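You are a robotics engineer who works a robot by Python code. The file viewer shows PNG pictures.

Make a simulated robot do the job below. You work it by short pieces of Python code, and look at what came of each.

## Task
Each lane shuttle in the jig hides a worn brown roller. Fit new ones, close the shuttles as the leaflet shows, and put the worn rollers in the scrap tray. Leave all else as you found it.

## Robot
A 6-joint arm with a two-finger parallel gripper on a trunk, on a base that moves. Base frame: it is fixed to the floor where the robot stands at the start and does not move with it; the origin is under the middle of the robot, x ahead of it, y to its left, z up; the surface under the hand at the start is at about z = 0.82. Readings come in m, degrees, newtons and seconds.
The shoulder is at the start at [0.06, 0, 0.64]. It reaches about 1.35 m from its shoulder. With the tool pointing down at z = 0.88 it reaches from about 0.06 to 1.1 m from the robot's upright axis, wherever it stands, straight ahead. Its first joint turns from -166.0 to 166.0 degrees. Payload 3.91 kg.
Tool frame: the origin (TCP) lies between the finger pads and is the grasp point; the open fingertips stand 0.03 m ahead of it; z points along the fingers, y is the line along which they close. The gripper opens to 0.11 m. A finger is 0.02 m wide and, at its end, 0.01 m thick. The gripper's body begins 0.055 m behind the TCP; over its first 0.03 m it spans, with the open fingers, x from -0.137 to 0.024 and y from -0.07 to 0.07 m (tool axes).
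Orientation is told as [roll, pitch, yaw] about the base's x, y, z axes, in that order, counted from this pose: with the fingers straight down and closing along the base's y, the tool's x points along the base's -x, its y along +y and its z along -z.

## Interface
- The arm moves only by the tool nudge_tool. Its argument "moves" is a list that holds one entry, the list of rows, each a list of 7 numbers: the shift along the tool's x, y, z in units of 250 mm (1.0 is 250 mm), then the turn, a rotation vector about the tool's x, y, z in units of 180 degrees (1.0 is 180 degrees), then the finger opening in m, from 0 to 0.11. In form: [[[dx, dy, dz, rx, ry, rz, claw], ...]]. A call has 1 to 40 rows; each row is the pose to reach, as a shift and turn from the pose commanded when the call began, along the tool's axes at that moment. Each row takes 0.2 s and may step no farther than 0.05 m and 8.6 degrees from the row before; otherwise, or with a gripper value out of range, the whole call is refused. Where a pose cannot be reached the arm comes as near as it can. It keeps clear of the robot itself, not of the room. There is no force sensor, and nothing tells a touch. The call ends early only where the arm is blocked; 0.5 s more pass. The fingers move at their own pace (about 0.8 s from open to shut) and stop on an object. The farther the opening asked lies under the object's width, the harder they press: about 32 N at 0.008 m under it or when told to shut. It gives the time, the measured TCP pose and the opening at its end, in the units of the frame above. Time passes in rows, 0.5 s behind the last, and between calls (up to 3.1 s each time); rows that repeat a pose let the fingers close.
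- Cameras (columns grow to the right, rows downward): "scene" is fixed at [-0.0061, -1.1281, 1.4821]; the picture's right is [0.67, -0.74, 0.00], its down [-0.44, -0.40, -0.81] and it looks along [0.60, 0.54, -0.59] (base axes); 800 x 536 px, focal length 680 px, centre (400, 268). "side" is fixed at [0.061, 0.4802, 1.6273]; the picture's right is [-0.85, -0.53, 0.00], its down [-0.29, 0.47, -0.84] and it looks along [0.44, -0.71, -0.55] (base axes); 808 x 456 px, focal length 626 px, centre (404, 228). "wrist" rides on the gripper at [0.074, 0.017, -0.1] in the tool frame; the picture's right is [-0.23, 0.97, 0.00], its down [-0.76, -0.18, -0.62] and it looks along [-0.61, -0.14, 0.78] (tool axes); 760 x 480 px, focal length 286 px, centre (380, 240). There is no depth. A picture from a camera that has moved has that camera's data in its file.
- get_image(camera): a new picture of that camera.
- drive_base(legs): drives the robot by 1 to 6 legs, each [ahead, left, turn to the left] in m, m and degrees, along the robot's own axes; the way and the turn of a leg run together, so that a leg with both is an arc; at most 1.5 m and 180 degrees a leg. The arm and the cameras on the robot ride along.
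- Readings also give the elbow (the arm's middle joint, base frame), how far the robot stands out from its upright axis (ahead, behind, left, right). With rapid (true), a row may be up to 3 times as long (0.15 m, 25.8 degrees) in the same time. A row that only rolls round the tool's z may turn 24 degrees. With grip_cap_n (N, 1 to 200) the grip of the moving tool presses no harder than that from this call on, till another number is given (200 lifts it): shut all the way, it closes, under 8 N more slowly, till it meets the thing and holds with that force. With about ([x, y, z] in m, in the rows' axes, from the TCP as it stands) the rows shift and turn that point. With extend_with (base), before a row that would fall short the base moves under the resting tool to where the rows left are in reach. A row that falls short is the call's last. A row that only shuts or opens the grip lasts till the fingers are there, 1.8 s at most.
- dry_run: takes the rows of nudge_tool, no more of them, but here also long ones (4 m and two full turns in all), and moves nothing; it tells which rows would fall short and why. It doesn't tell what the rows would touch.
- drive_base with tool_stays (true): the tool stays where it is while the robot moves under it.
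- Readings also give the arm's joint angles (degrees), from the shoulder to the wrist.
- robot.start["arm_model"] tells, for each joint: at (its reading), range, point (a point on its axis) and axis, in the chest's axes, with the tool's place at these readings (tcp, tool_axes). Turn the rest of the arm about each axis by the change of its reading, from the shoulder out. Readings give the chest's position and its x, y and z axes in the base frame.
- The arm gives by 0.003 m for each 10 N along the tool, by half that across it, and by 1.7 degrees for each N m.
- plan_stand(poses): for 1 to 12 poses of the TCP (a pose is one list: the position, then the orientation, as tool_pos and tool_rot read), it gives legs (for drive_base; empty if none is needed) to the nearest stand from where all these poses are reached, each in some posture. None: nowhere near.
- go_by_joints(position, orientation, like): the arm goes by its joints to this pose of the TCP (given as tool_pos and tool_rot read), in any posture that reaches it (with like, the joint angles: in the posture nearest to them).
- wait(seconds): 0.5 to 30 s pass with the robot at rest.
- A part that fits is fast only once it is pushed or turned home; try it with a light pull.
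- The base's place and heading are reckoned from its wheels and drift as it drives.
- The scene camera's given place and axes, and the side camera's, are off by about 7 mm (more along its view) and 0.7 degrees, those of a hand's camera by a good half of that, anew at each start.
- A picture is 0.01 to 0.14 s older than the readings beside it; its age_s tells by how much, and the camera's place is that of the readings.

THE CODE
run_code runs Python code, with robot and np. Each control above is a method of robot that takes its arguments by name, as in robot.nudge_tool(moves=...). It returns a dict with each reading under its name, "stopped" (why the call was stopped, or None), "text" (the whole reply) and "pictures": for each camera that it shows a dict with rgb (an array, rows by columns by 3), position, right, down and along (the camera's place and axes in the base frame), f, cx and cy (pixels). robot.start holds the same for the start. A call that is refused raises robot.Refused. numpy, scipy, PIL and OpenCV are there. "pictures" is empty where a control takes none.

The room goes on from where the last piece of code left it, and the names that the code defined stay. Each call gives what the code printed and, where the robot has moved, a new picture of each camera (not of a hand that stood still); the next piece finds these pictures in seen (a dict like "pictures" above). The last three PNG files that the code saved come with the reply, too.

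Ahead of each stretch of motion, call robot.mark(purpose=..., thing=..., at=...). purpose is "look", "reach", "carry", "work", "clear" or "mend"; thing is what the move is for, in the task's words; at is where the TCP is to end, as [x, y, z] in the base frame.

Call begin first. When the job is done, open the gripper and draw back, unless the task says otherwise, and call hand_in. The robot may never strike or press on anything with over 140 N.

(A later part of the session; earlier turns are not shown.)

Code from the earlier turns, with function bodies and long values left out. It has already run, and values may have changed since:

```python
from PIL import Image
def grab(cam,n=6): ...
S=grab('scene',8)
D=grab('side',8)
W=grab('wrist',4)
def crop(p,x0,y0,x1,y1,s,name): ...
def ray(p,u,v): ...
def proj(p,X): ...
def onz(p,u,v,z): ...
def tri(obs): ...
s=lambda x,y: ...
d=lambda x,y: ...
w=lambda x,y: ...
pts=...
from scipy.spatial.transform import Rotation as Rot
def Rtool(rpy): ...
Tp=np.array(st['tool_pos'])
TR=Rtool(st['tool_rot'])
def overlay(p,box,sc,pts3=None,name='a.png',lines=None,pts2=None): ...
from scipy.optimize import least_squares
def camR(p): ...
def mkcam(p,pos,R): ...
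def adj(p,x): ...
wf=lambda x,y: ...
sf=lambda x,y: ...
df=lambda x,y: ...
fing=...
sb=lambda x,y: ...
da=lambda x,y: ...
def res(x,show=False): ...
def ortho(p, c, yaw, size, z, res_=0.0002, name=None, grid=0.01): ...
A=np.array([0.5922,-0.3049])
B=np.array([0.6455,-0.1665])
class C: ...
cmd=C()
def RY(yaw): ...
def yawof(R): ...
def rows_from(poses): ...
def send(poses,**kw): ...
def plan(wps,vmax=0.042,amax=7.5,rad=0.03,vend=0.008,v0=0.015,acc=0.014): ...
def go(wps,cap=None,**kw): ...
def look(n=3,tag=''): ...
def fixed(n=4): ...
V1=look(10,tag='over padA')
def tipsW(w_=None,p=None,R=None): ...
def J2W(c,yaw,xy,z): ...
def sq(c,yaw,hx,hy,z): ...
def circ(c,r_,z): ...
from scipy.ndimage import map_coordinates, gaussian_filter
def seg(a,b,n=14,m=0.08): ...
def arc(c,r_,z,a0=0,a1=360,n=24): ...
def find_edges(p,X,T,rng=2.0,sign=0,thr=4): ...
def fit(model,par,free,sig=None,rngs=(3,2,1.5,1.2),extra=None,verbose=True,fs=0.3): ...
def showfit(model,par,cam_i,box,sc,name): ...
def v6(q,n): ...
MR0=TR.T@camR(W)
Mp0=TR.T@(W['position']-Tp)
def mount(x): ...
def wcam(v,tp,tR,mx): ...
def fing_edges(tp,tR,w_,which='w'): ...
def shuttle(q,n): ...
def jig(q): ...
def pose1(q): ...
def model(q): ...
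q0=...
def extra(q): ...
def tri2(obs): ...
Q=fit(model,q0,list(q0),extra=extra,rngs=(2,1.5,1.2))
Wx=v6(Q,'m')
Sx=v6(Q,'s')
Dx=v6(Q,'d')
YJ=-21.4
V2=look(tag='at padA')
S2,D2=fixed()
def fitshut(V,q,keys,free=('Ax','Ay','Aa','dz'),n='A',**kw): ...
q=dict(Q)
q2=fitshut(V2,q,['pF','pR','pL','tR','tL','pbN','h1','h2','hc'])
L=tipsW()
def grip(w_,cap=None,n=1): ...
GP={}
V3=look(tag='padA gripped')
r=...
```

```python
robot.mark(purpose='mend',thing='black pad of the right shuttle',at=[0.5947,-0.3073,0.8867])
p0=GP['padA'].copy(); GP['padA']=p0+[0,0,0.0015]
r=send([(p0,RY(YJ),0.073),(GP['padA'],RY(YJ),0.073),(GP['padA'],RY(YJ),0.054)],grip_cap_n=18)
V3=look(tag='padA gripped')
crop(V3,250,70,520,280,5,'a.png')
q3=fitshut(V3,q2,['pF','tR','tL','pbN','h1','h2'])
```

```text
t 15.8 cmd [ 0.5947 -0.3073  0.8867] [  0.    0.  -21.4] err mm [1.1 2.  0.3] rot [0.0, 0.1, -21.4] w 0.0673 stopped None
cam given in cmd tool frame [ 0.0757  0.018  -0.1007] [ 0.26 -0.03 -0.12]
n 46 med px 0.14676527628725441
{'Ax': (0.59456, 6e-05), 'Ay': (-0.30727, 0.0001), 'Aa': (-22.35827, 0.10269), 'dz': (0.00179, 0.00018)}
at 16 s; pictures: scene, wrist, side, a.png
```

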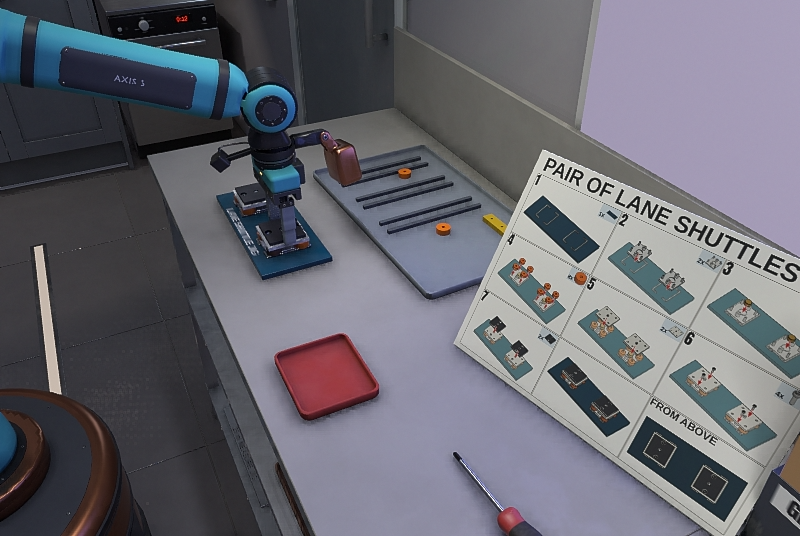

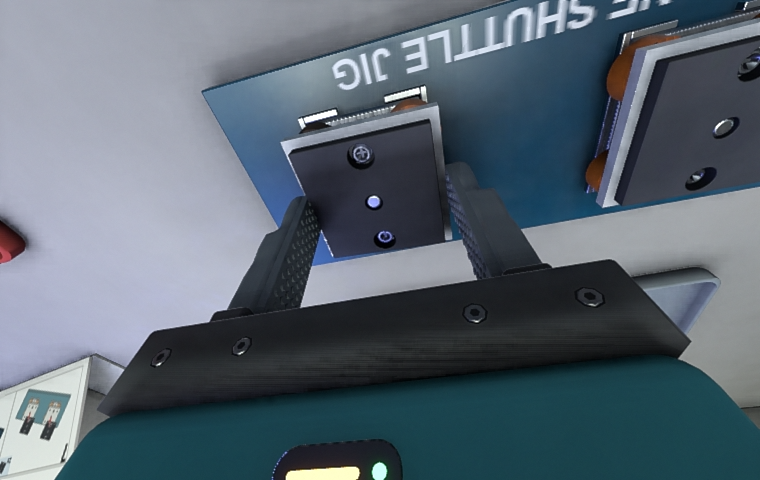

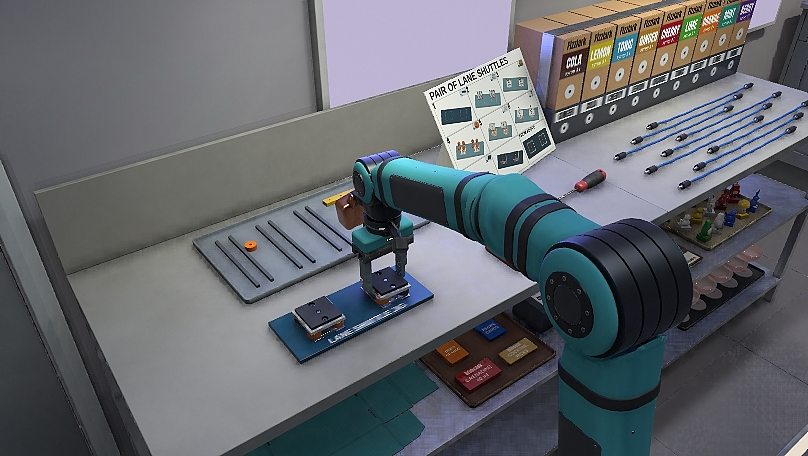

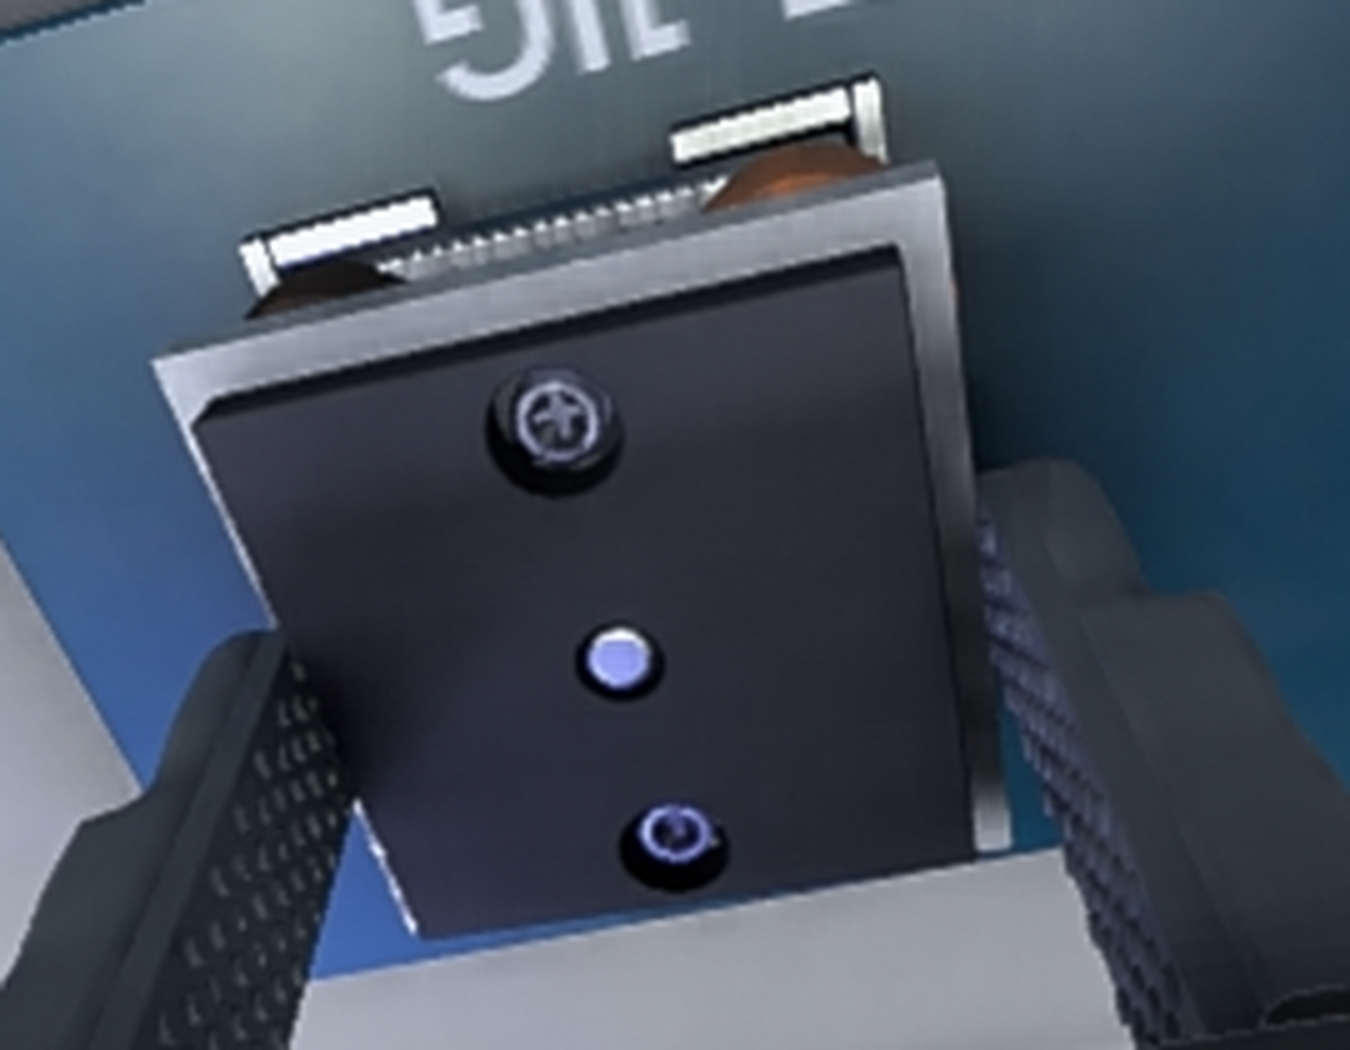

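```python
r=grip(0.074)
V3b=look(tag='padA reopened'); S2,D2=fixed()
q=dict(q2); q.update(zp=.8606,zt=.854,zb=.8476)
q3=fitshut(V3b,q,['pF','pR','pL','tR','tL','pbN','h1','h2'],rngs=(4,3,2,1.5,1.2))
showfit(q3['_m'],q3,V3b,(250,80,520,280),5,'c.png')
L=tipsW()
overlay(S2,(245,200,325,280),14,None,'a.png',L)
overlay(D2,(345,245,425,325),14,None,'b.png',L)
```

```text
t 18.8 cmd [ 0.5947 -0.3073  0.8867] [  0.    0.  -21.4] err mm [-0.6  1.7  1. ] rot [0.0, 0.2, -21.4] w 0.0744 stopped None
cam given in cmd tool frame [ 0.0736  0.0186 -0.1004] [ 0.15  0.06 -0.11]
n 113 med px 0.18570266147349385
{'Ax': (0.59478, 4e-05), 'Ay': (-0.30727, 3e-05), 'Aa': (-21.37755, 0.06168), 'dz': (-0.00085, 8e-05)}
at 19 s; pictures: scene, wrist, side, c.png, a.png, b.png
```

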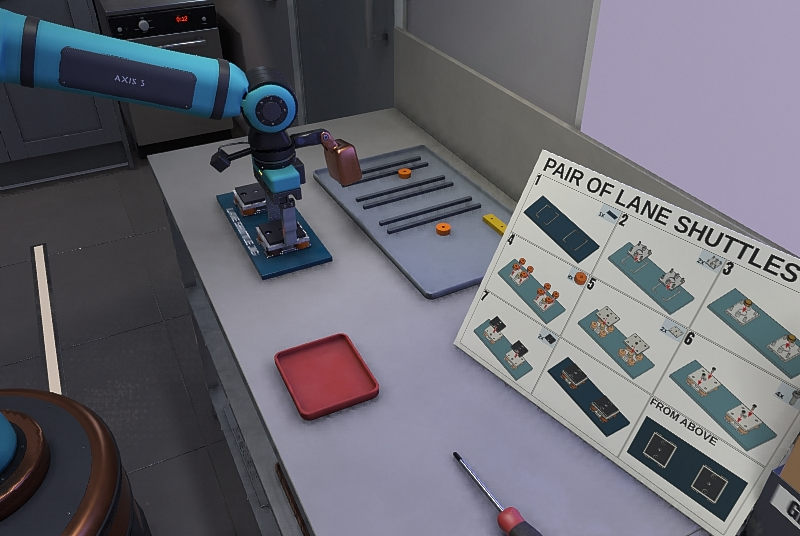

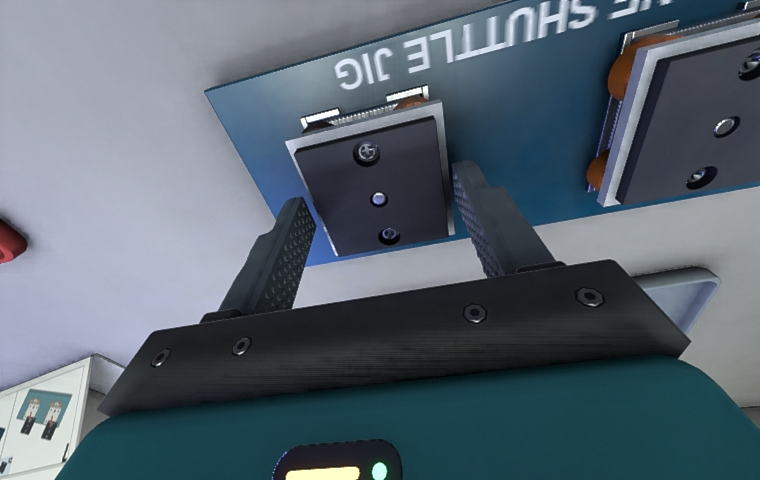

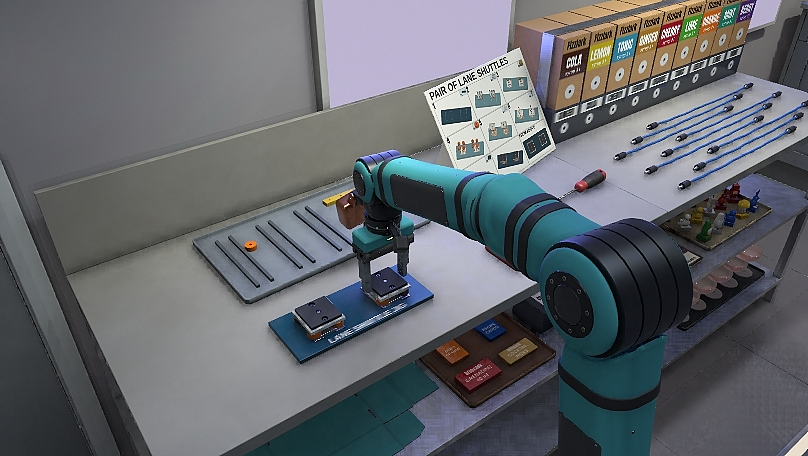

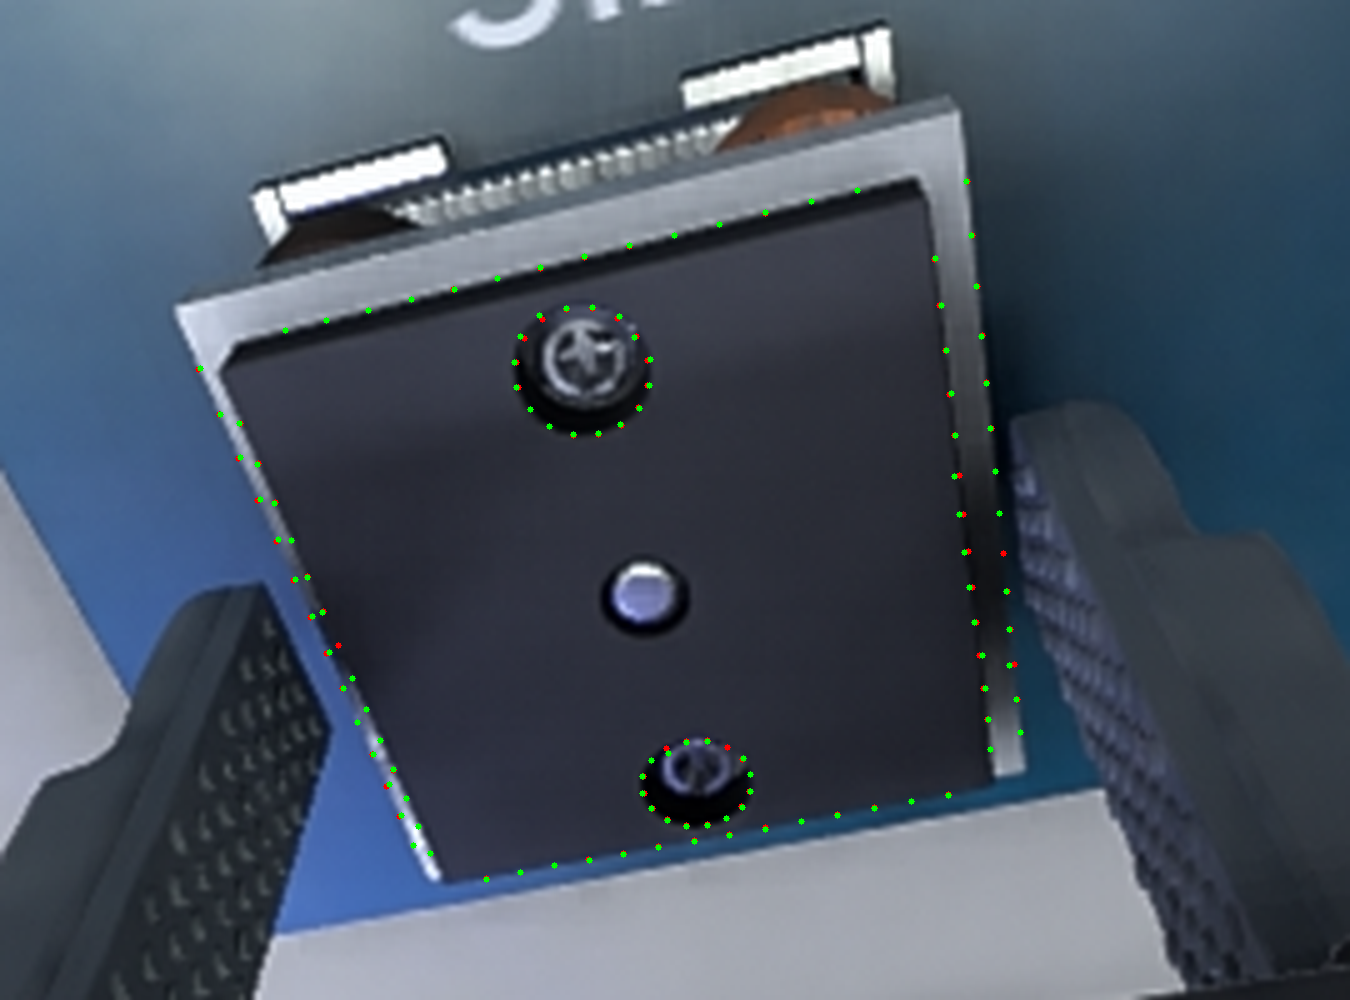

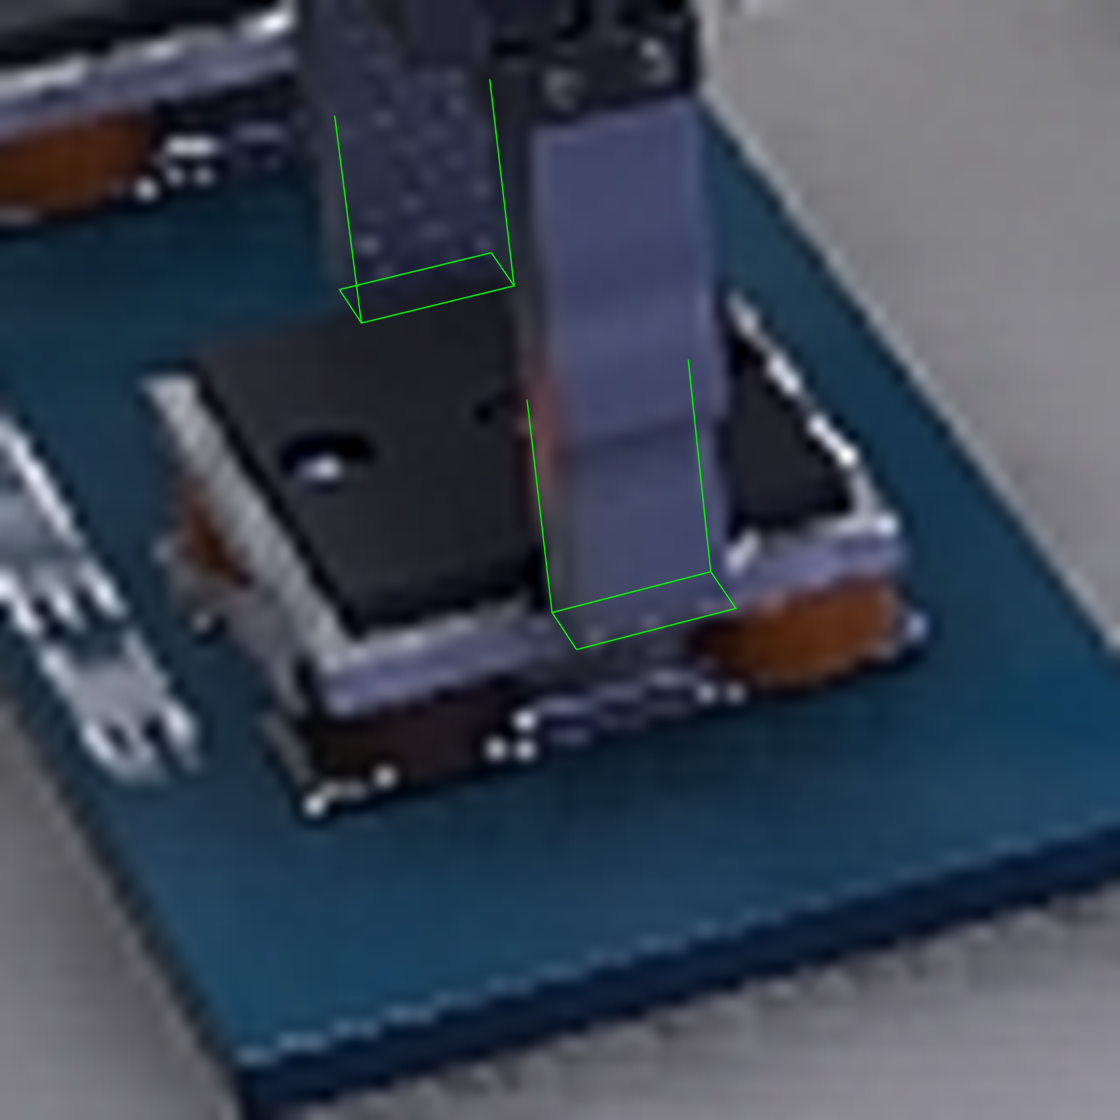

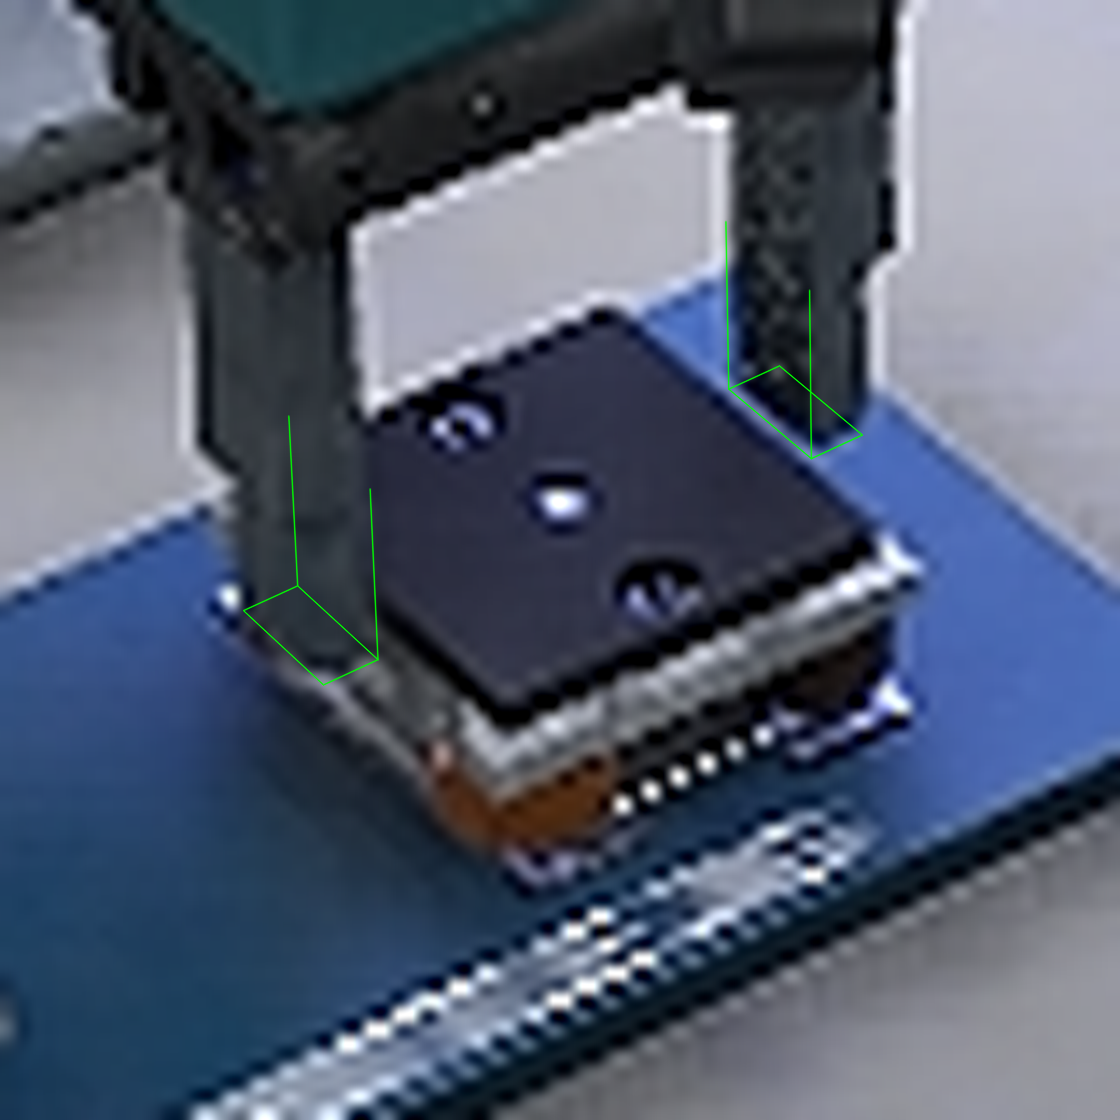

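```python
r=grip(0.054,18)
V3=look(tag='padA gripped')
crop(V3,250,70,520,280,5,'a.png')
if 0.057<r['width']<0.0655:
    robot.mark(purpose='carry',thing='black pad of the right shuttle',at=[0.786,-0.406,0.862])
    r=go([(GP['padA']+[0,0,0.012],None,None,0.005),(GP['padA']+[0,0,0.025],None,None)],v0=0.003)
    V4=look(tag='padA lifted')
    crop(V4,250,70,520,280,5,'b.png')
```

```text
t 19.9 cmd [ 0.5947 -0.3073  0.8867] [  0.    0.  -21.4] err mm [-0.2  1.8  0.5] rot [-0.1, 0.3, -21.3] w 0.0628 stopped None
cam given in cmd tool frame [ 0.0735  0.0167 -0.1011] [ 0.04  0.17 -0.07]
t 21.2 cmd [ 0.5947 -0.3073  0.9117] [  0.    0.  -21.4] err mm [-0.5  1.   1.2] rot [-0.1, 0.3, -21.3] w 0.0628 stopped None
cam given in cmd tool frame [ 0.0739  0.0187 -0.1015] [-0.01  0.1  -0.16]
at 21 s; pictures: scene, wrist, side, a.png, b.png
```

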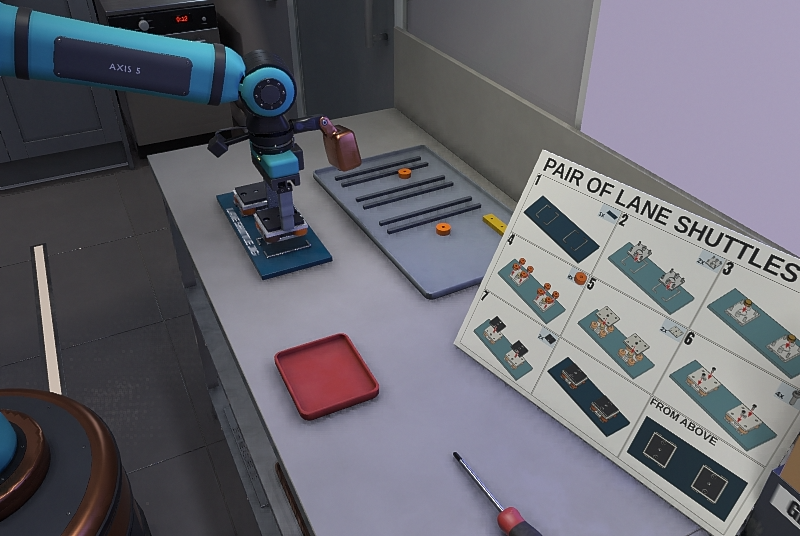

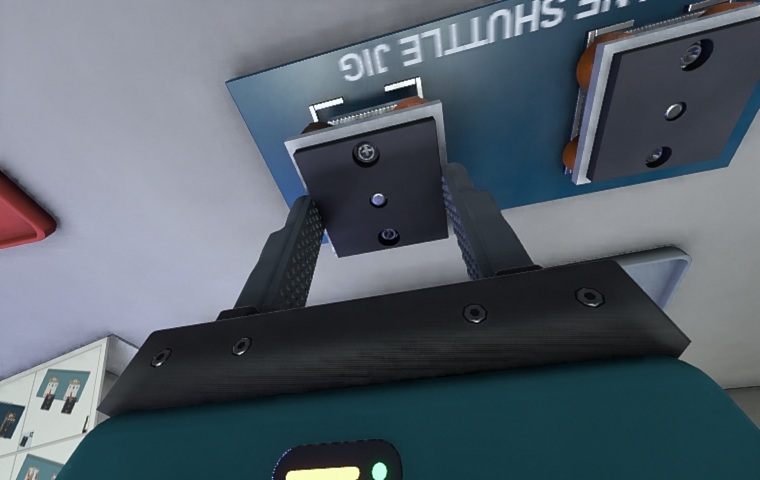

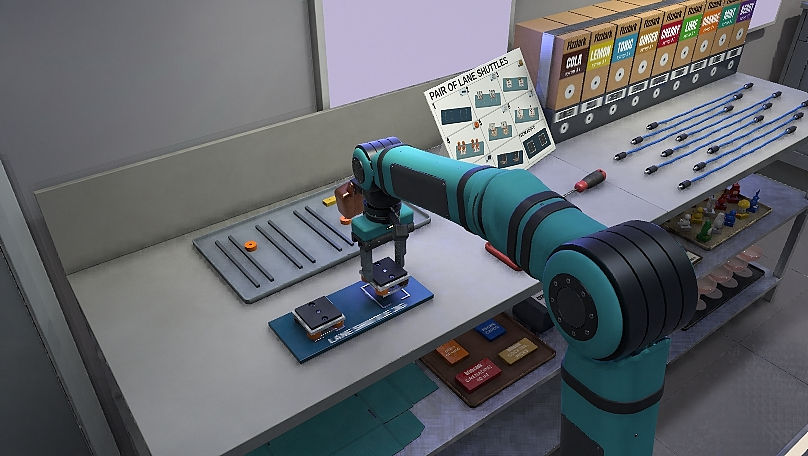

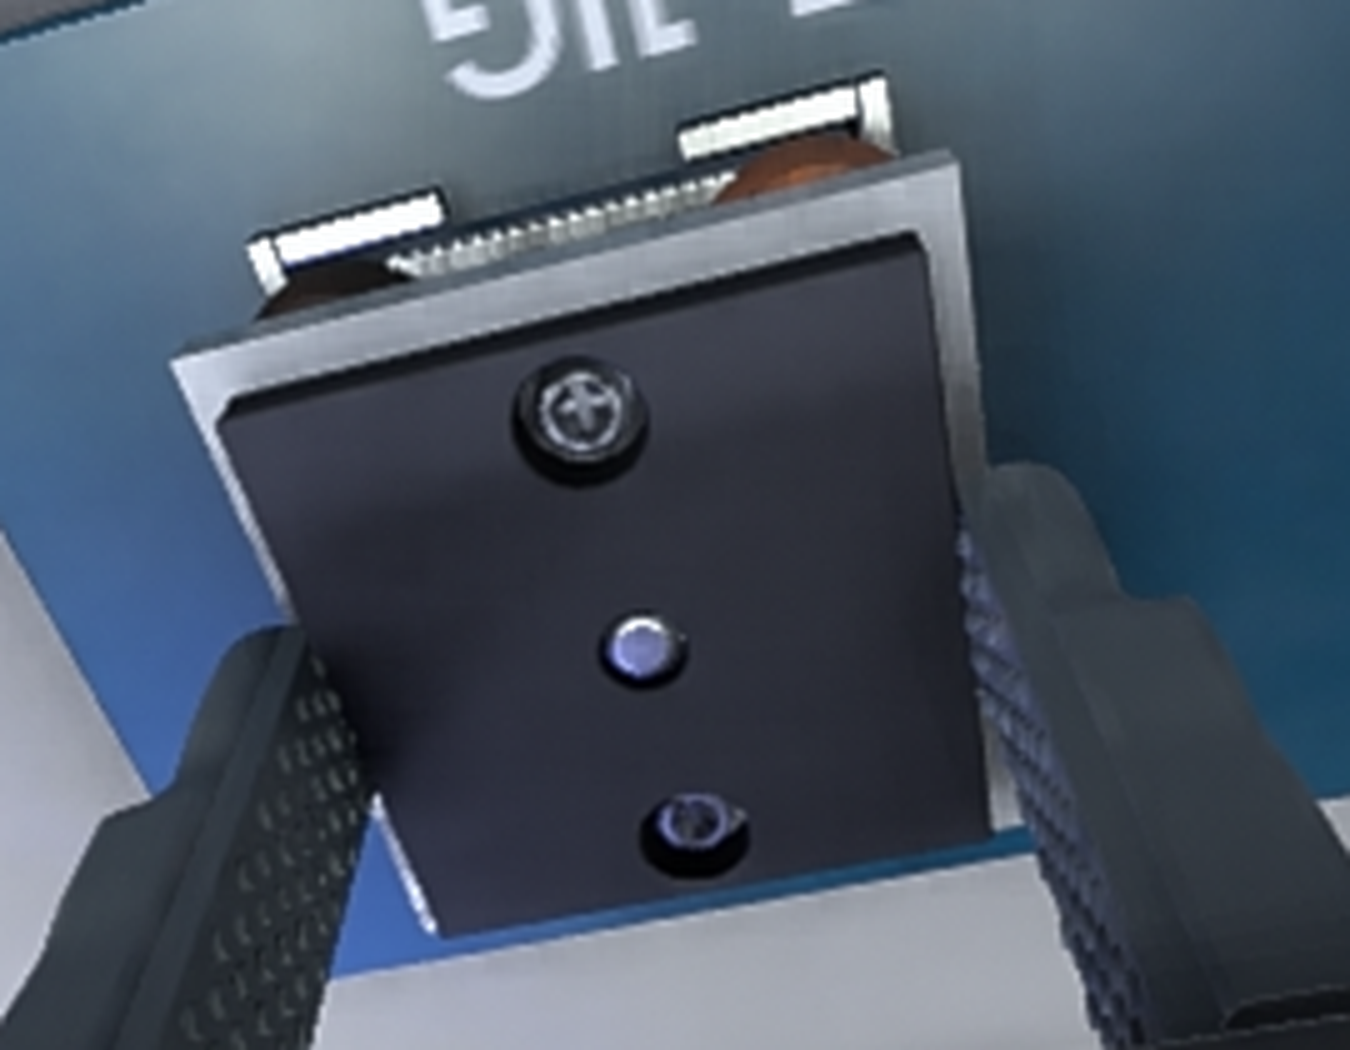

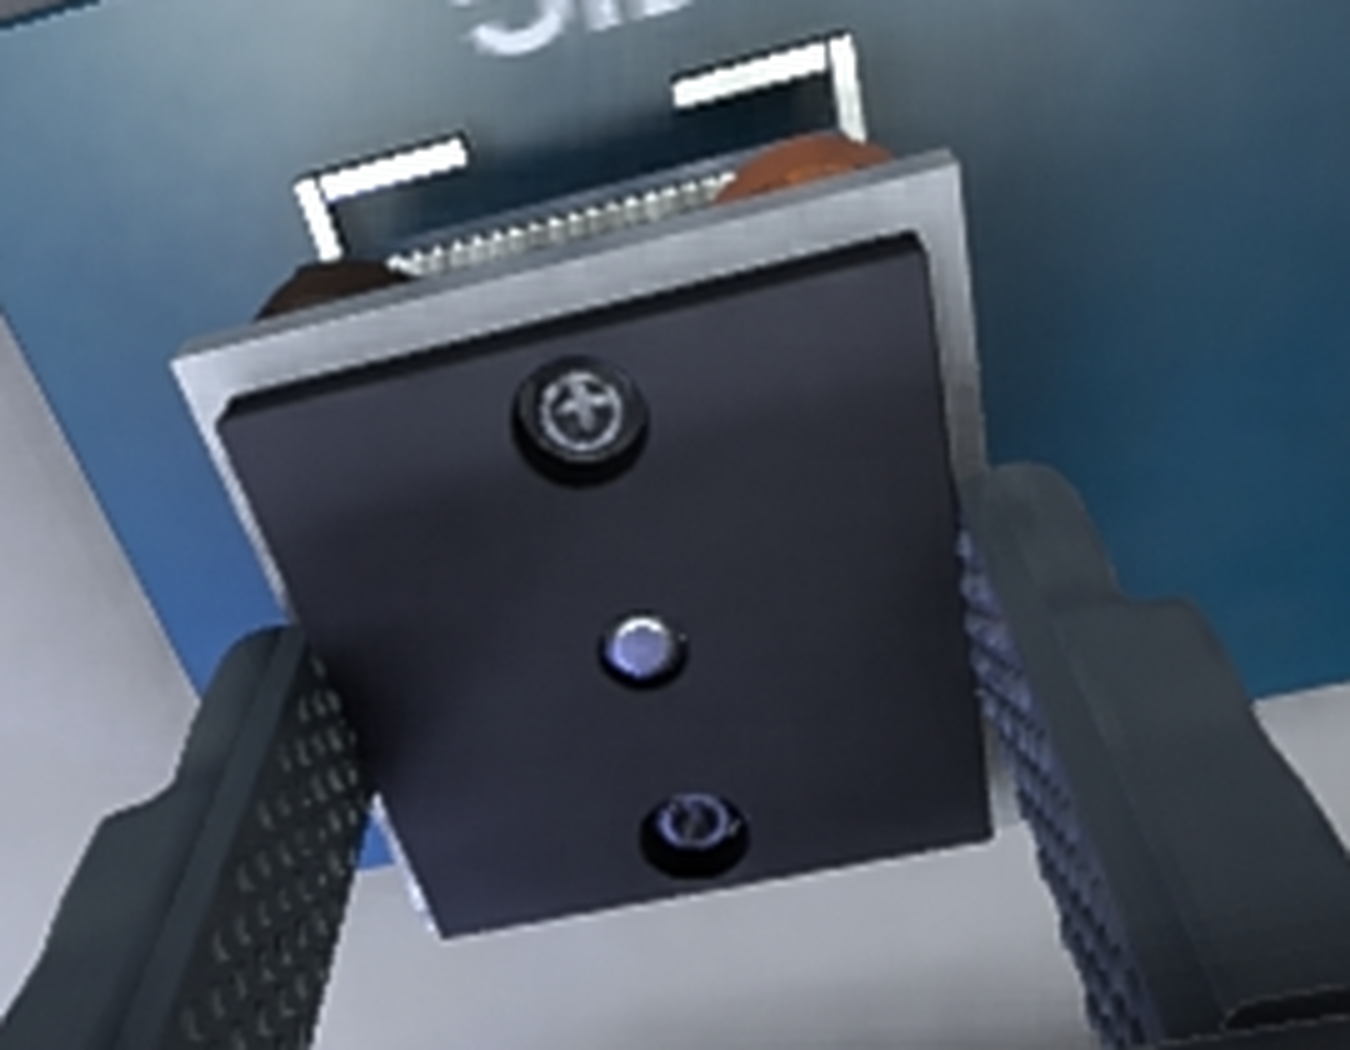

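```python
S3,D3=fixed(6)
crop(S3,240,190,325,265,14,'a.png'); crop(D3,350,245,425,315,14,'b.png')
robot.mark(purpose='mend',thing='right shuttle, back into its nest in the jig',at=list(GP['padA']))
r=go([(GP['padA']+[0,0,0.008],None,None,0.01),(GP['padA']+[0,0,-0.0002],None,None,0.003)],vend=0.002)
V5=look(tag='shuttle A set back')
crop(V5,250,70,520,280,5,'c.png')
```

```text
t 22.6 cmd [ 0.5947 -0.3073  0.8865] [  0.    0.  -21.4] err mm [0.8 2.1 1. ] rot [-0.1, 0.3, -21.3] w 0.0628 stopped None
cam given in cmd tool frame [ 0.0734  0.0193 -0.101 ] [ 0.09  0.2  -0.08]
at 23 s; pictures: scene, wrist, side, a.png, b.png, c.png
```

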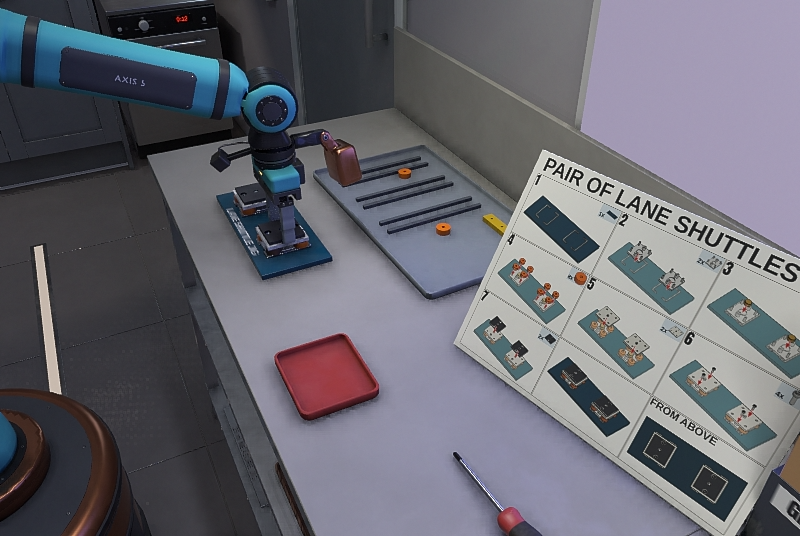

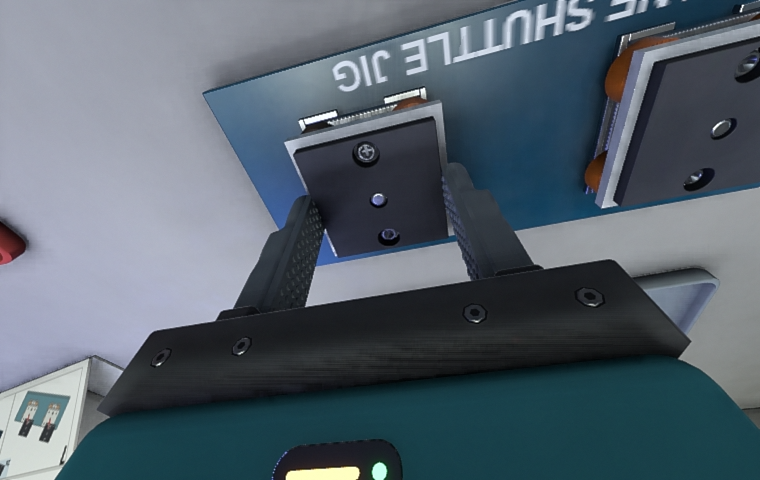

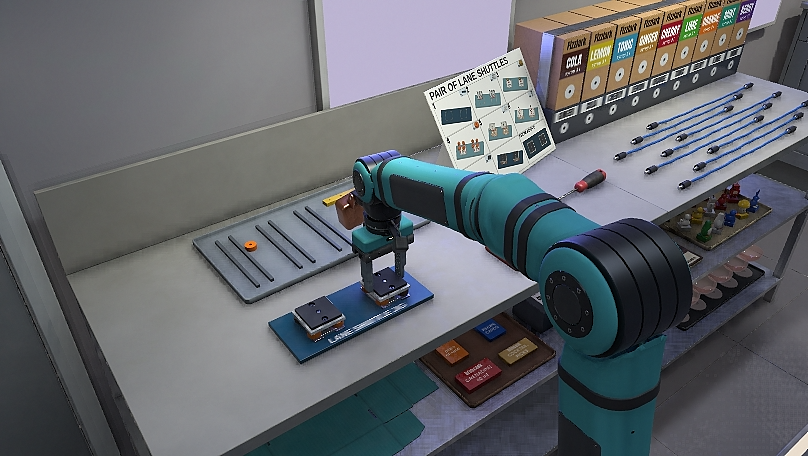

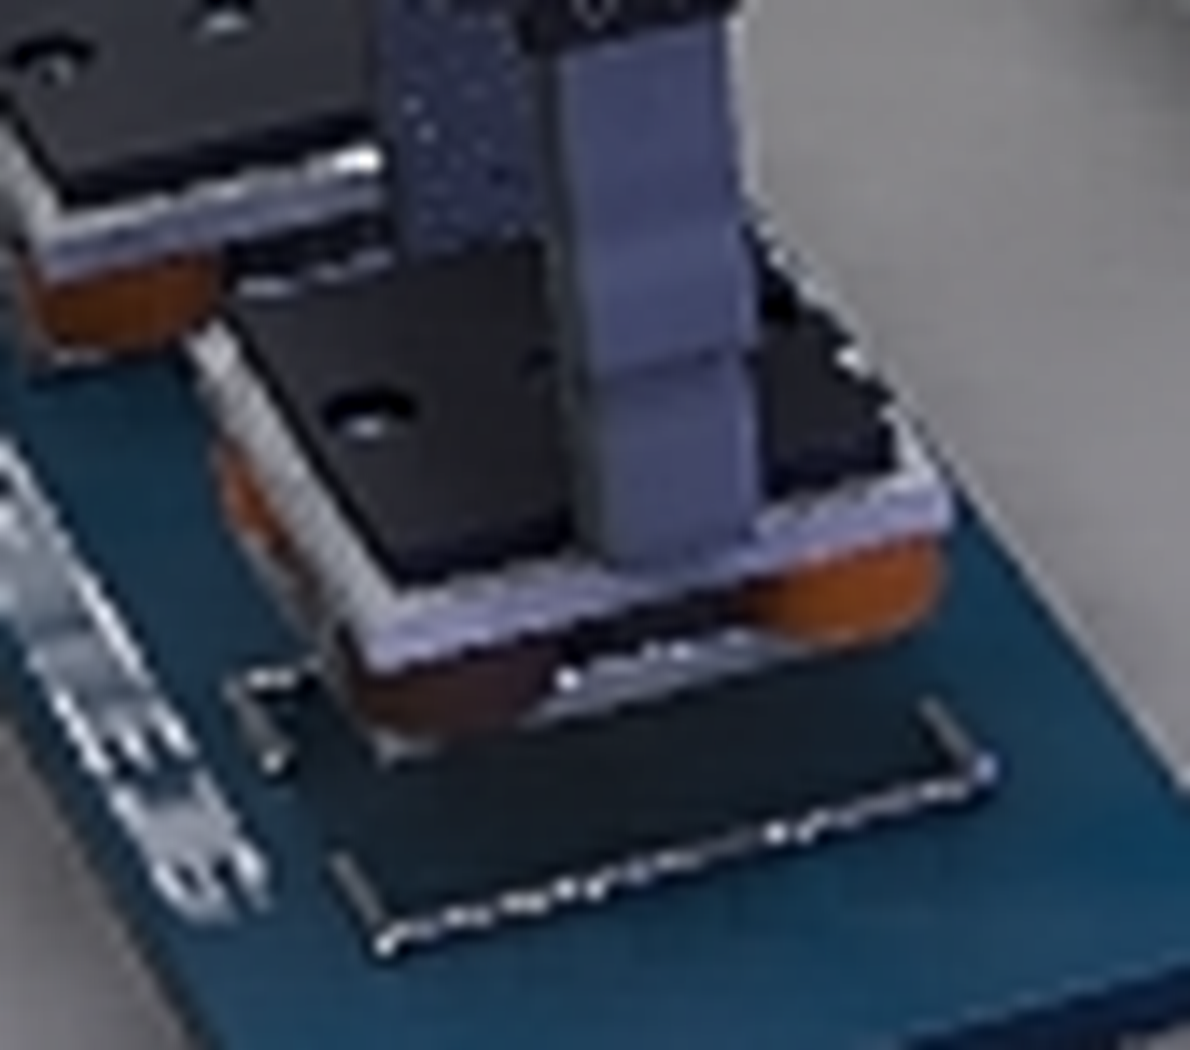

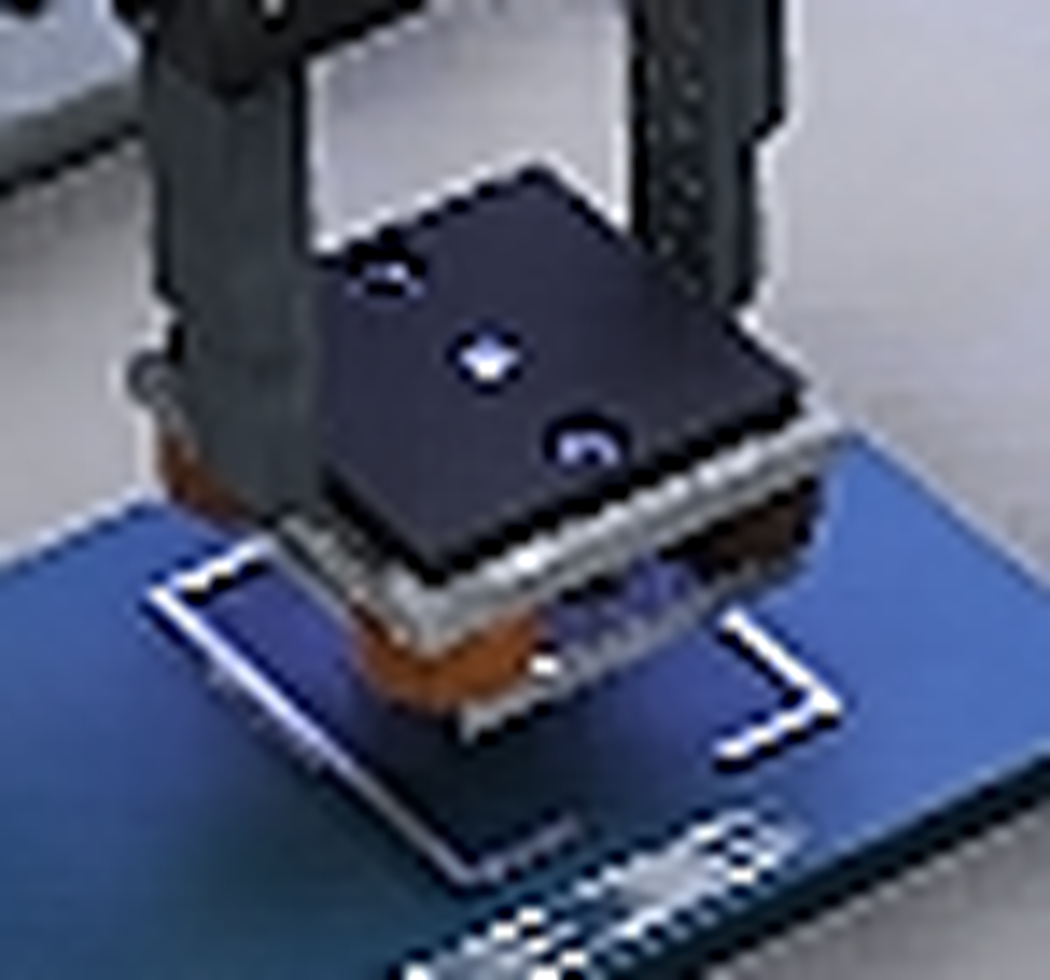

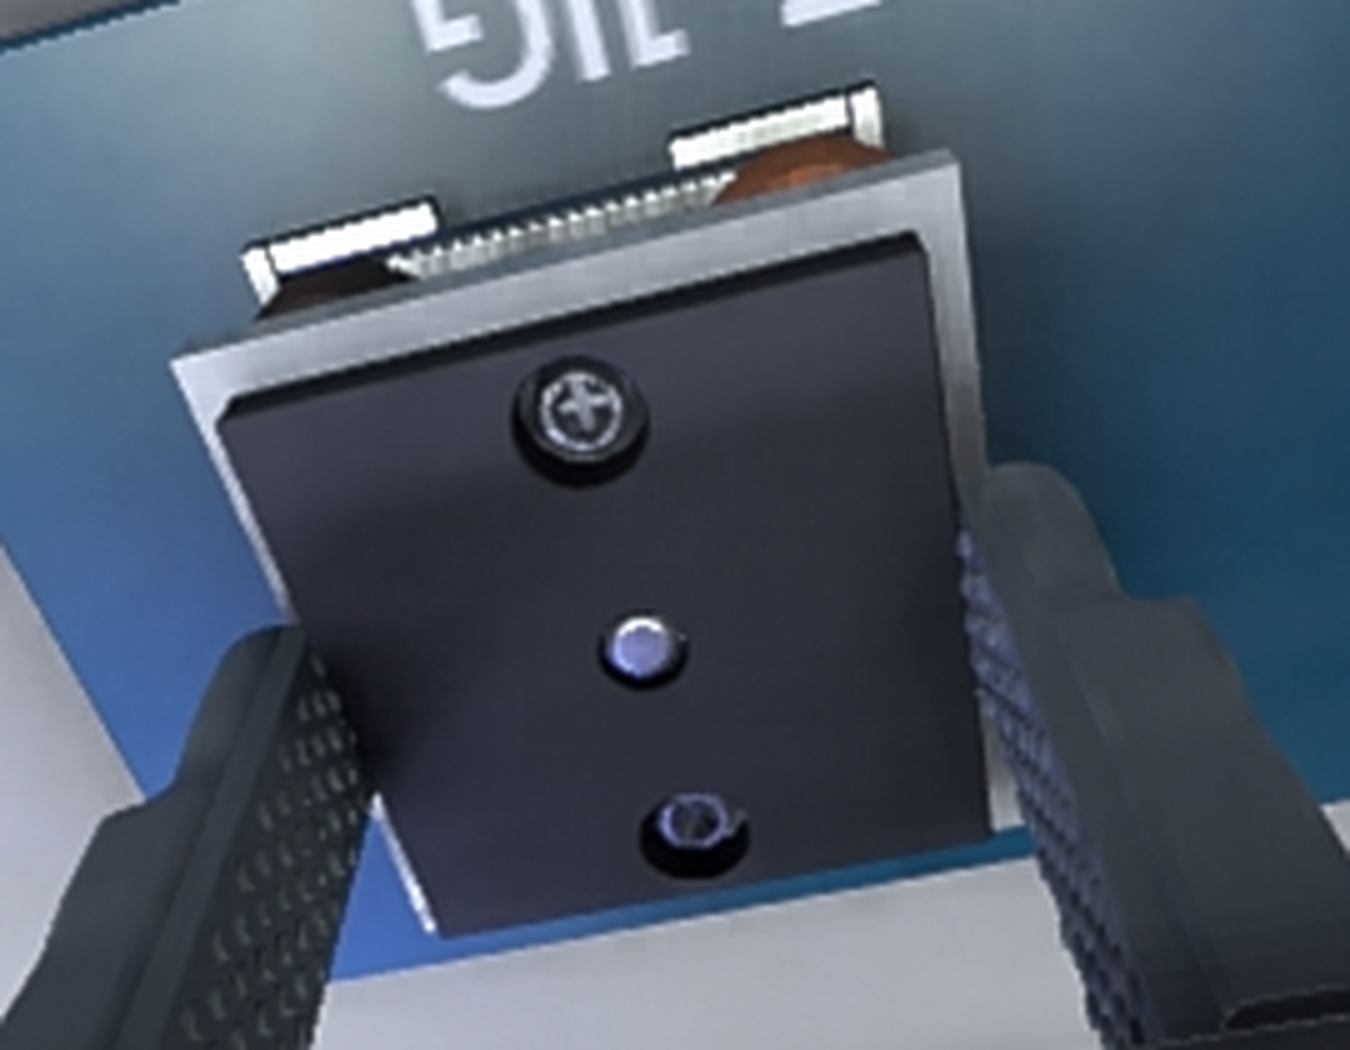

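```python
S3,D3=fixed(8)
crop(D3,555,160,620,205,20,'a.png')
Image.fromarray(np.hstack([ortho(p,(0.42,-0.89),-19,(0.3,0.34),0.832,0.0004) for p in(S3,D3)])).save('b.png')
ortho(D3,(0.42,-0.85),-19,(0.7,0.9),0.821,0.0007,'c.png',0.05)
for u,v in[(316,530),(250,395),(200,278),(150,160)]: print('edge S',onz(S3,u,v,0.821))
for u,v in[(250,441),(400,357),(500,300),(640,226)]: print('edge D',onz(D3,u,v,0.821))
```

```text
edge S [ 0.2582 -0.7584  0.821 ]
edge S [ 0.3355 -0.543   0.821 ]
edge S [ 0.4447 -0.2696  0.821 ]
edge S [0.6248 0.1789 0.821 ]
edge D [0.5808 0.0901 0.821 ]
edge D [ 0.4798 -0.1822  0.821 ]
edge D [ 0.395  -0.4172  0.821 ]
edge D [ 0.231  -0.8284  0.821 ]
at 23 s; pictures: a.png, b.png, c.png
```

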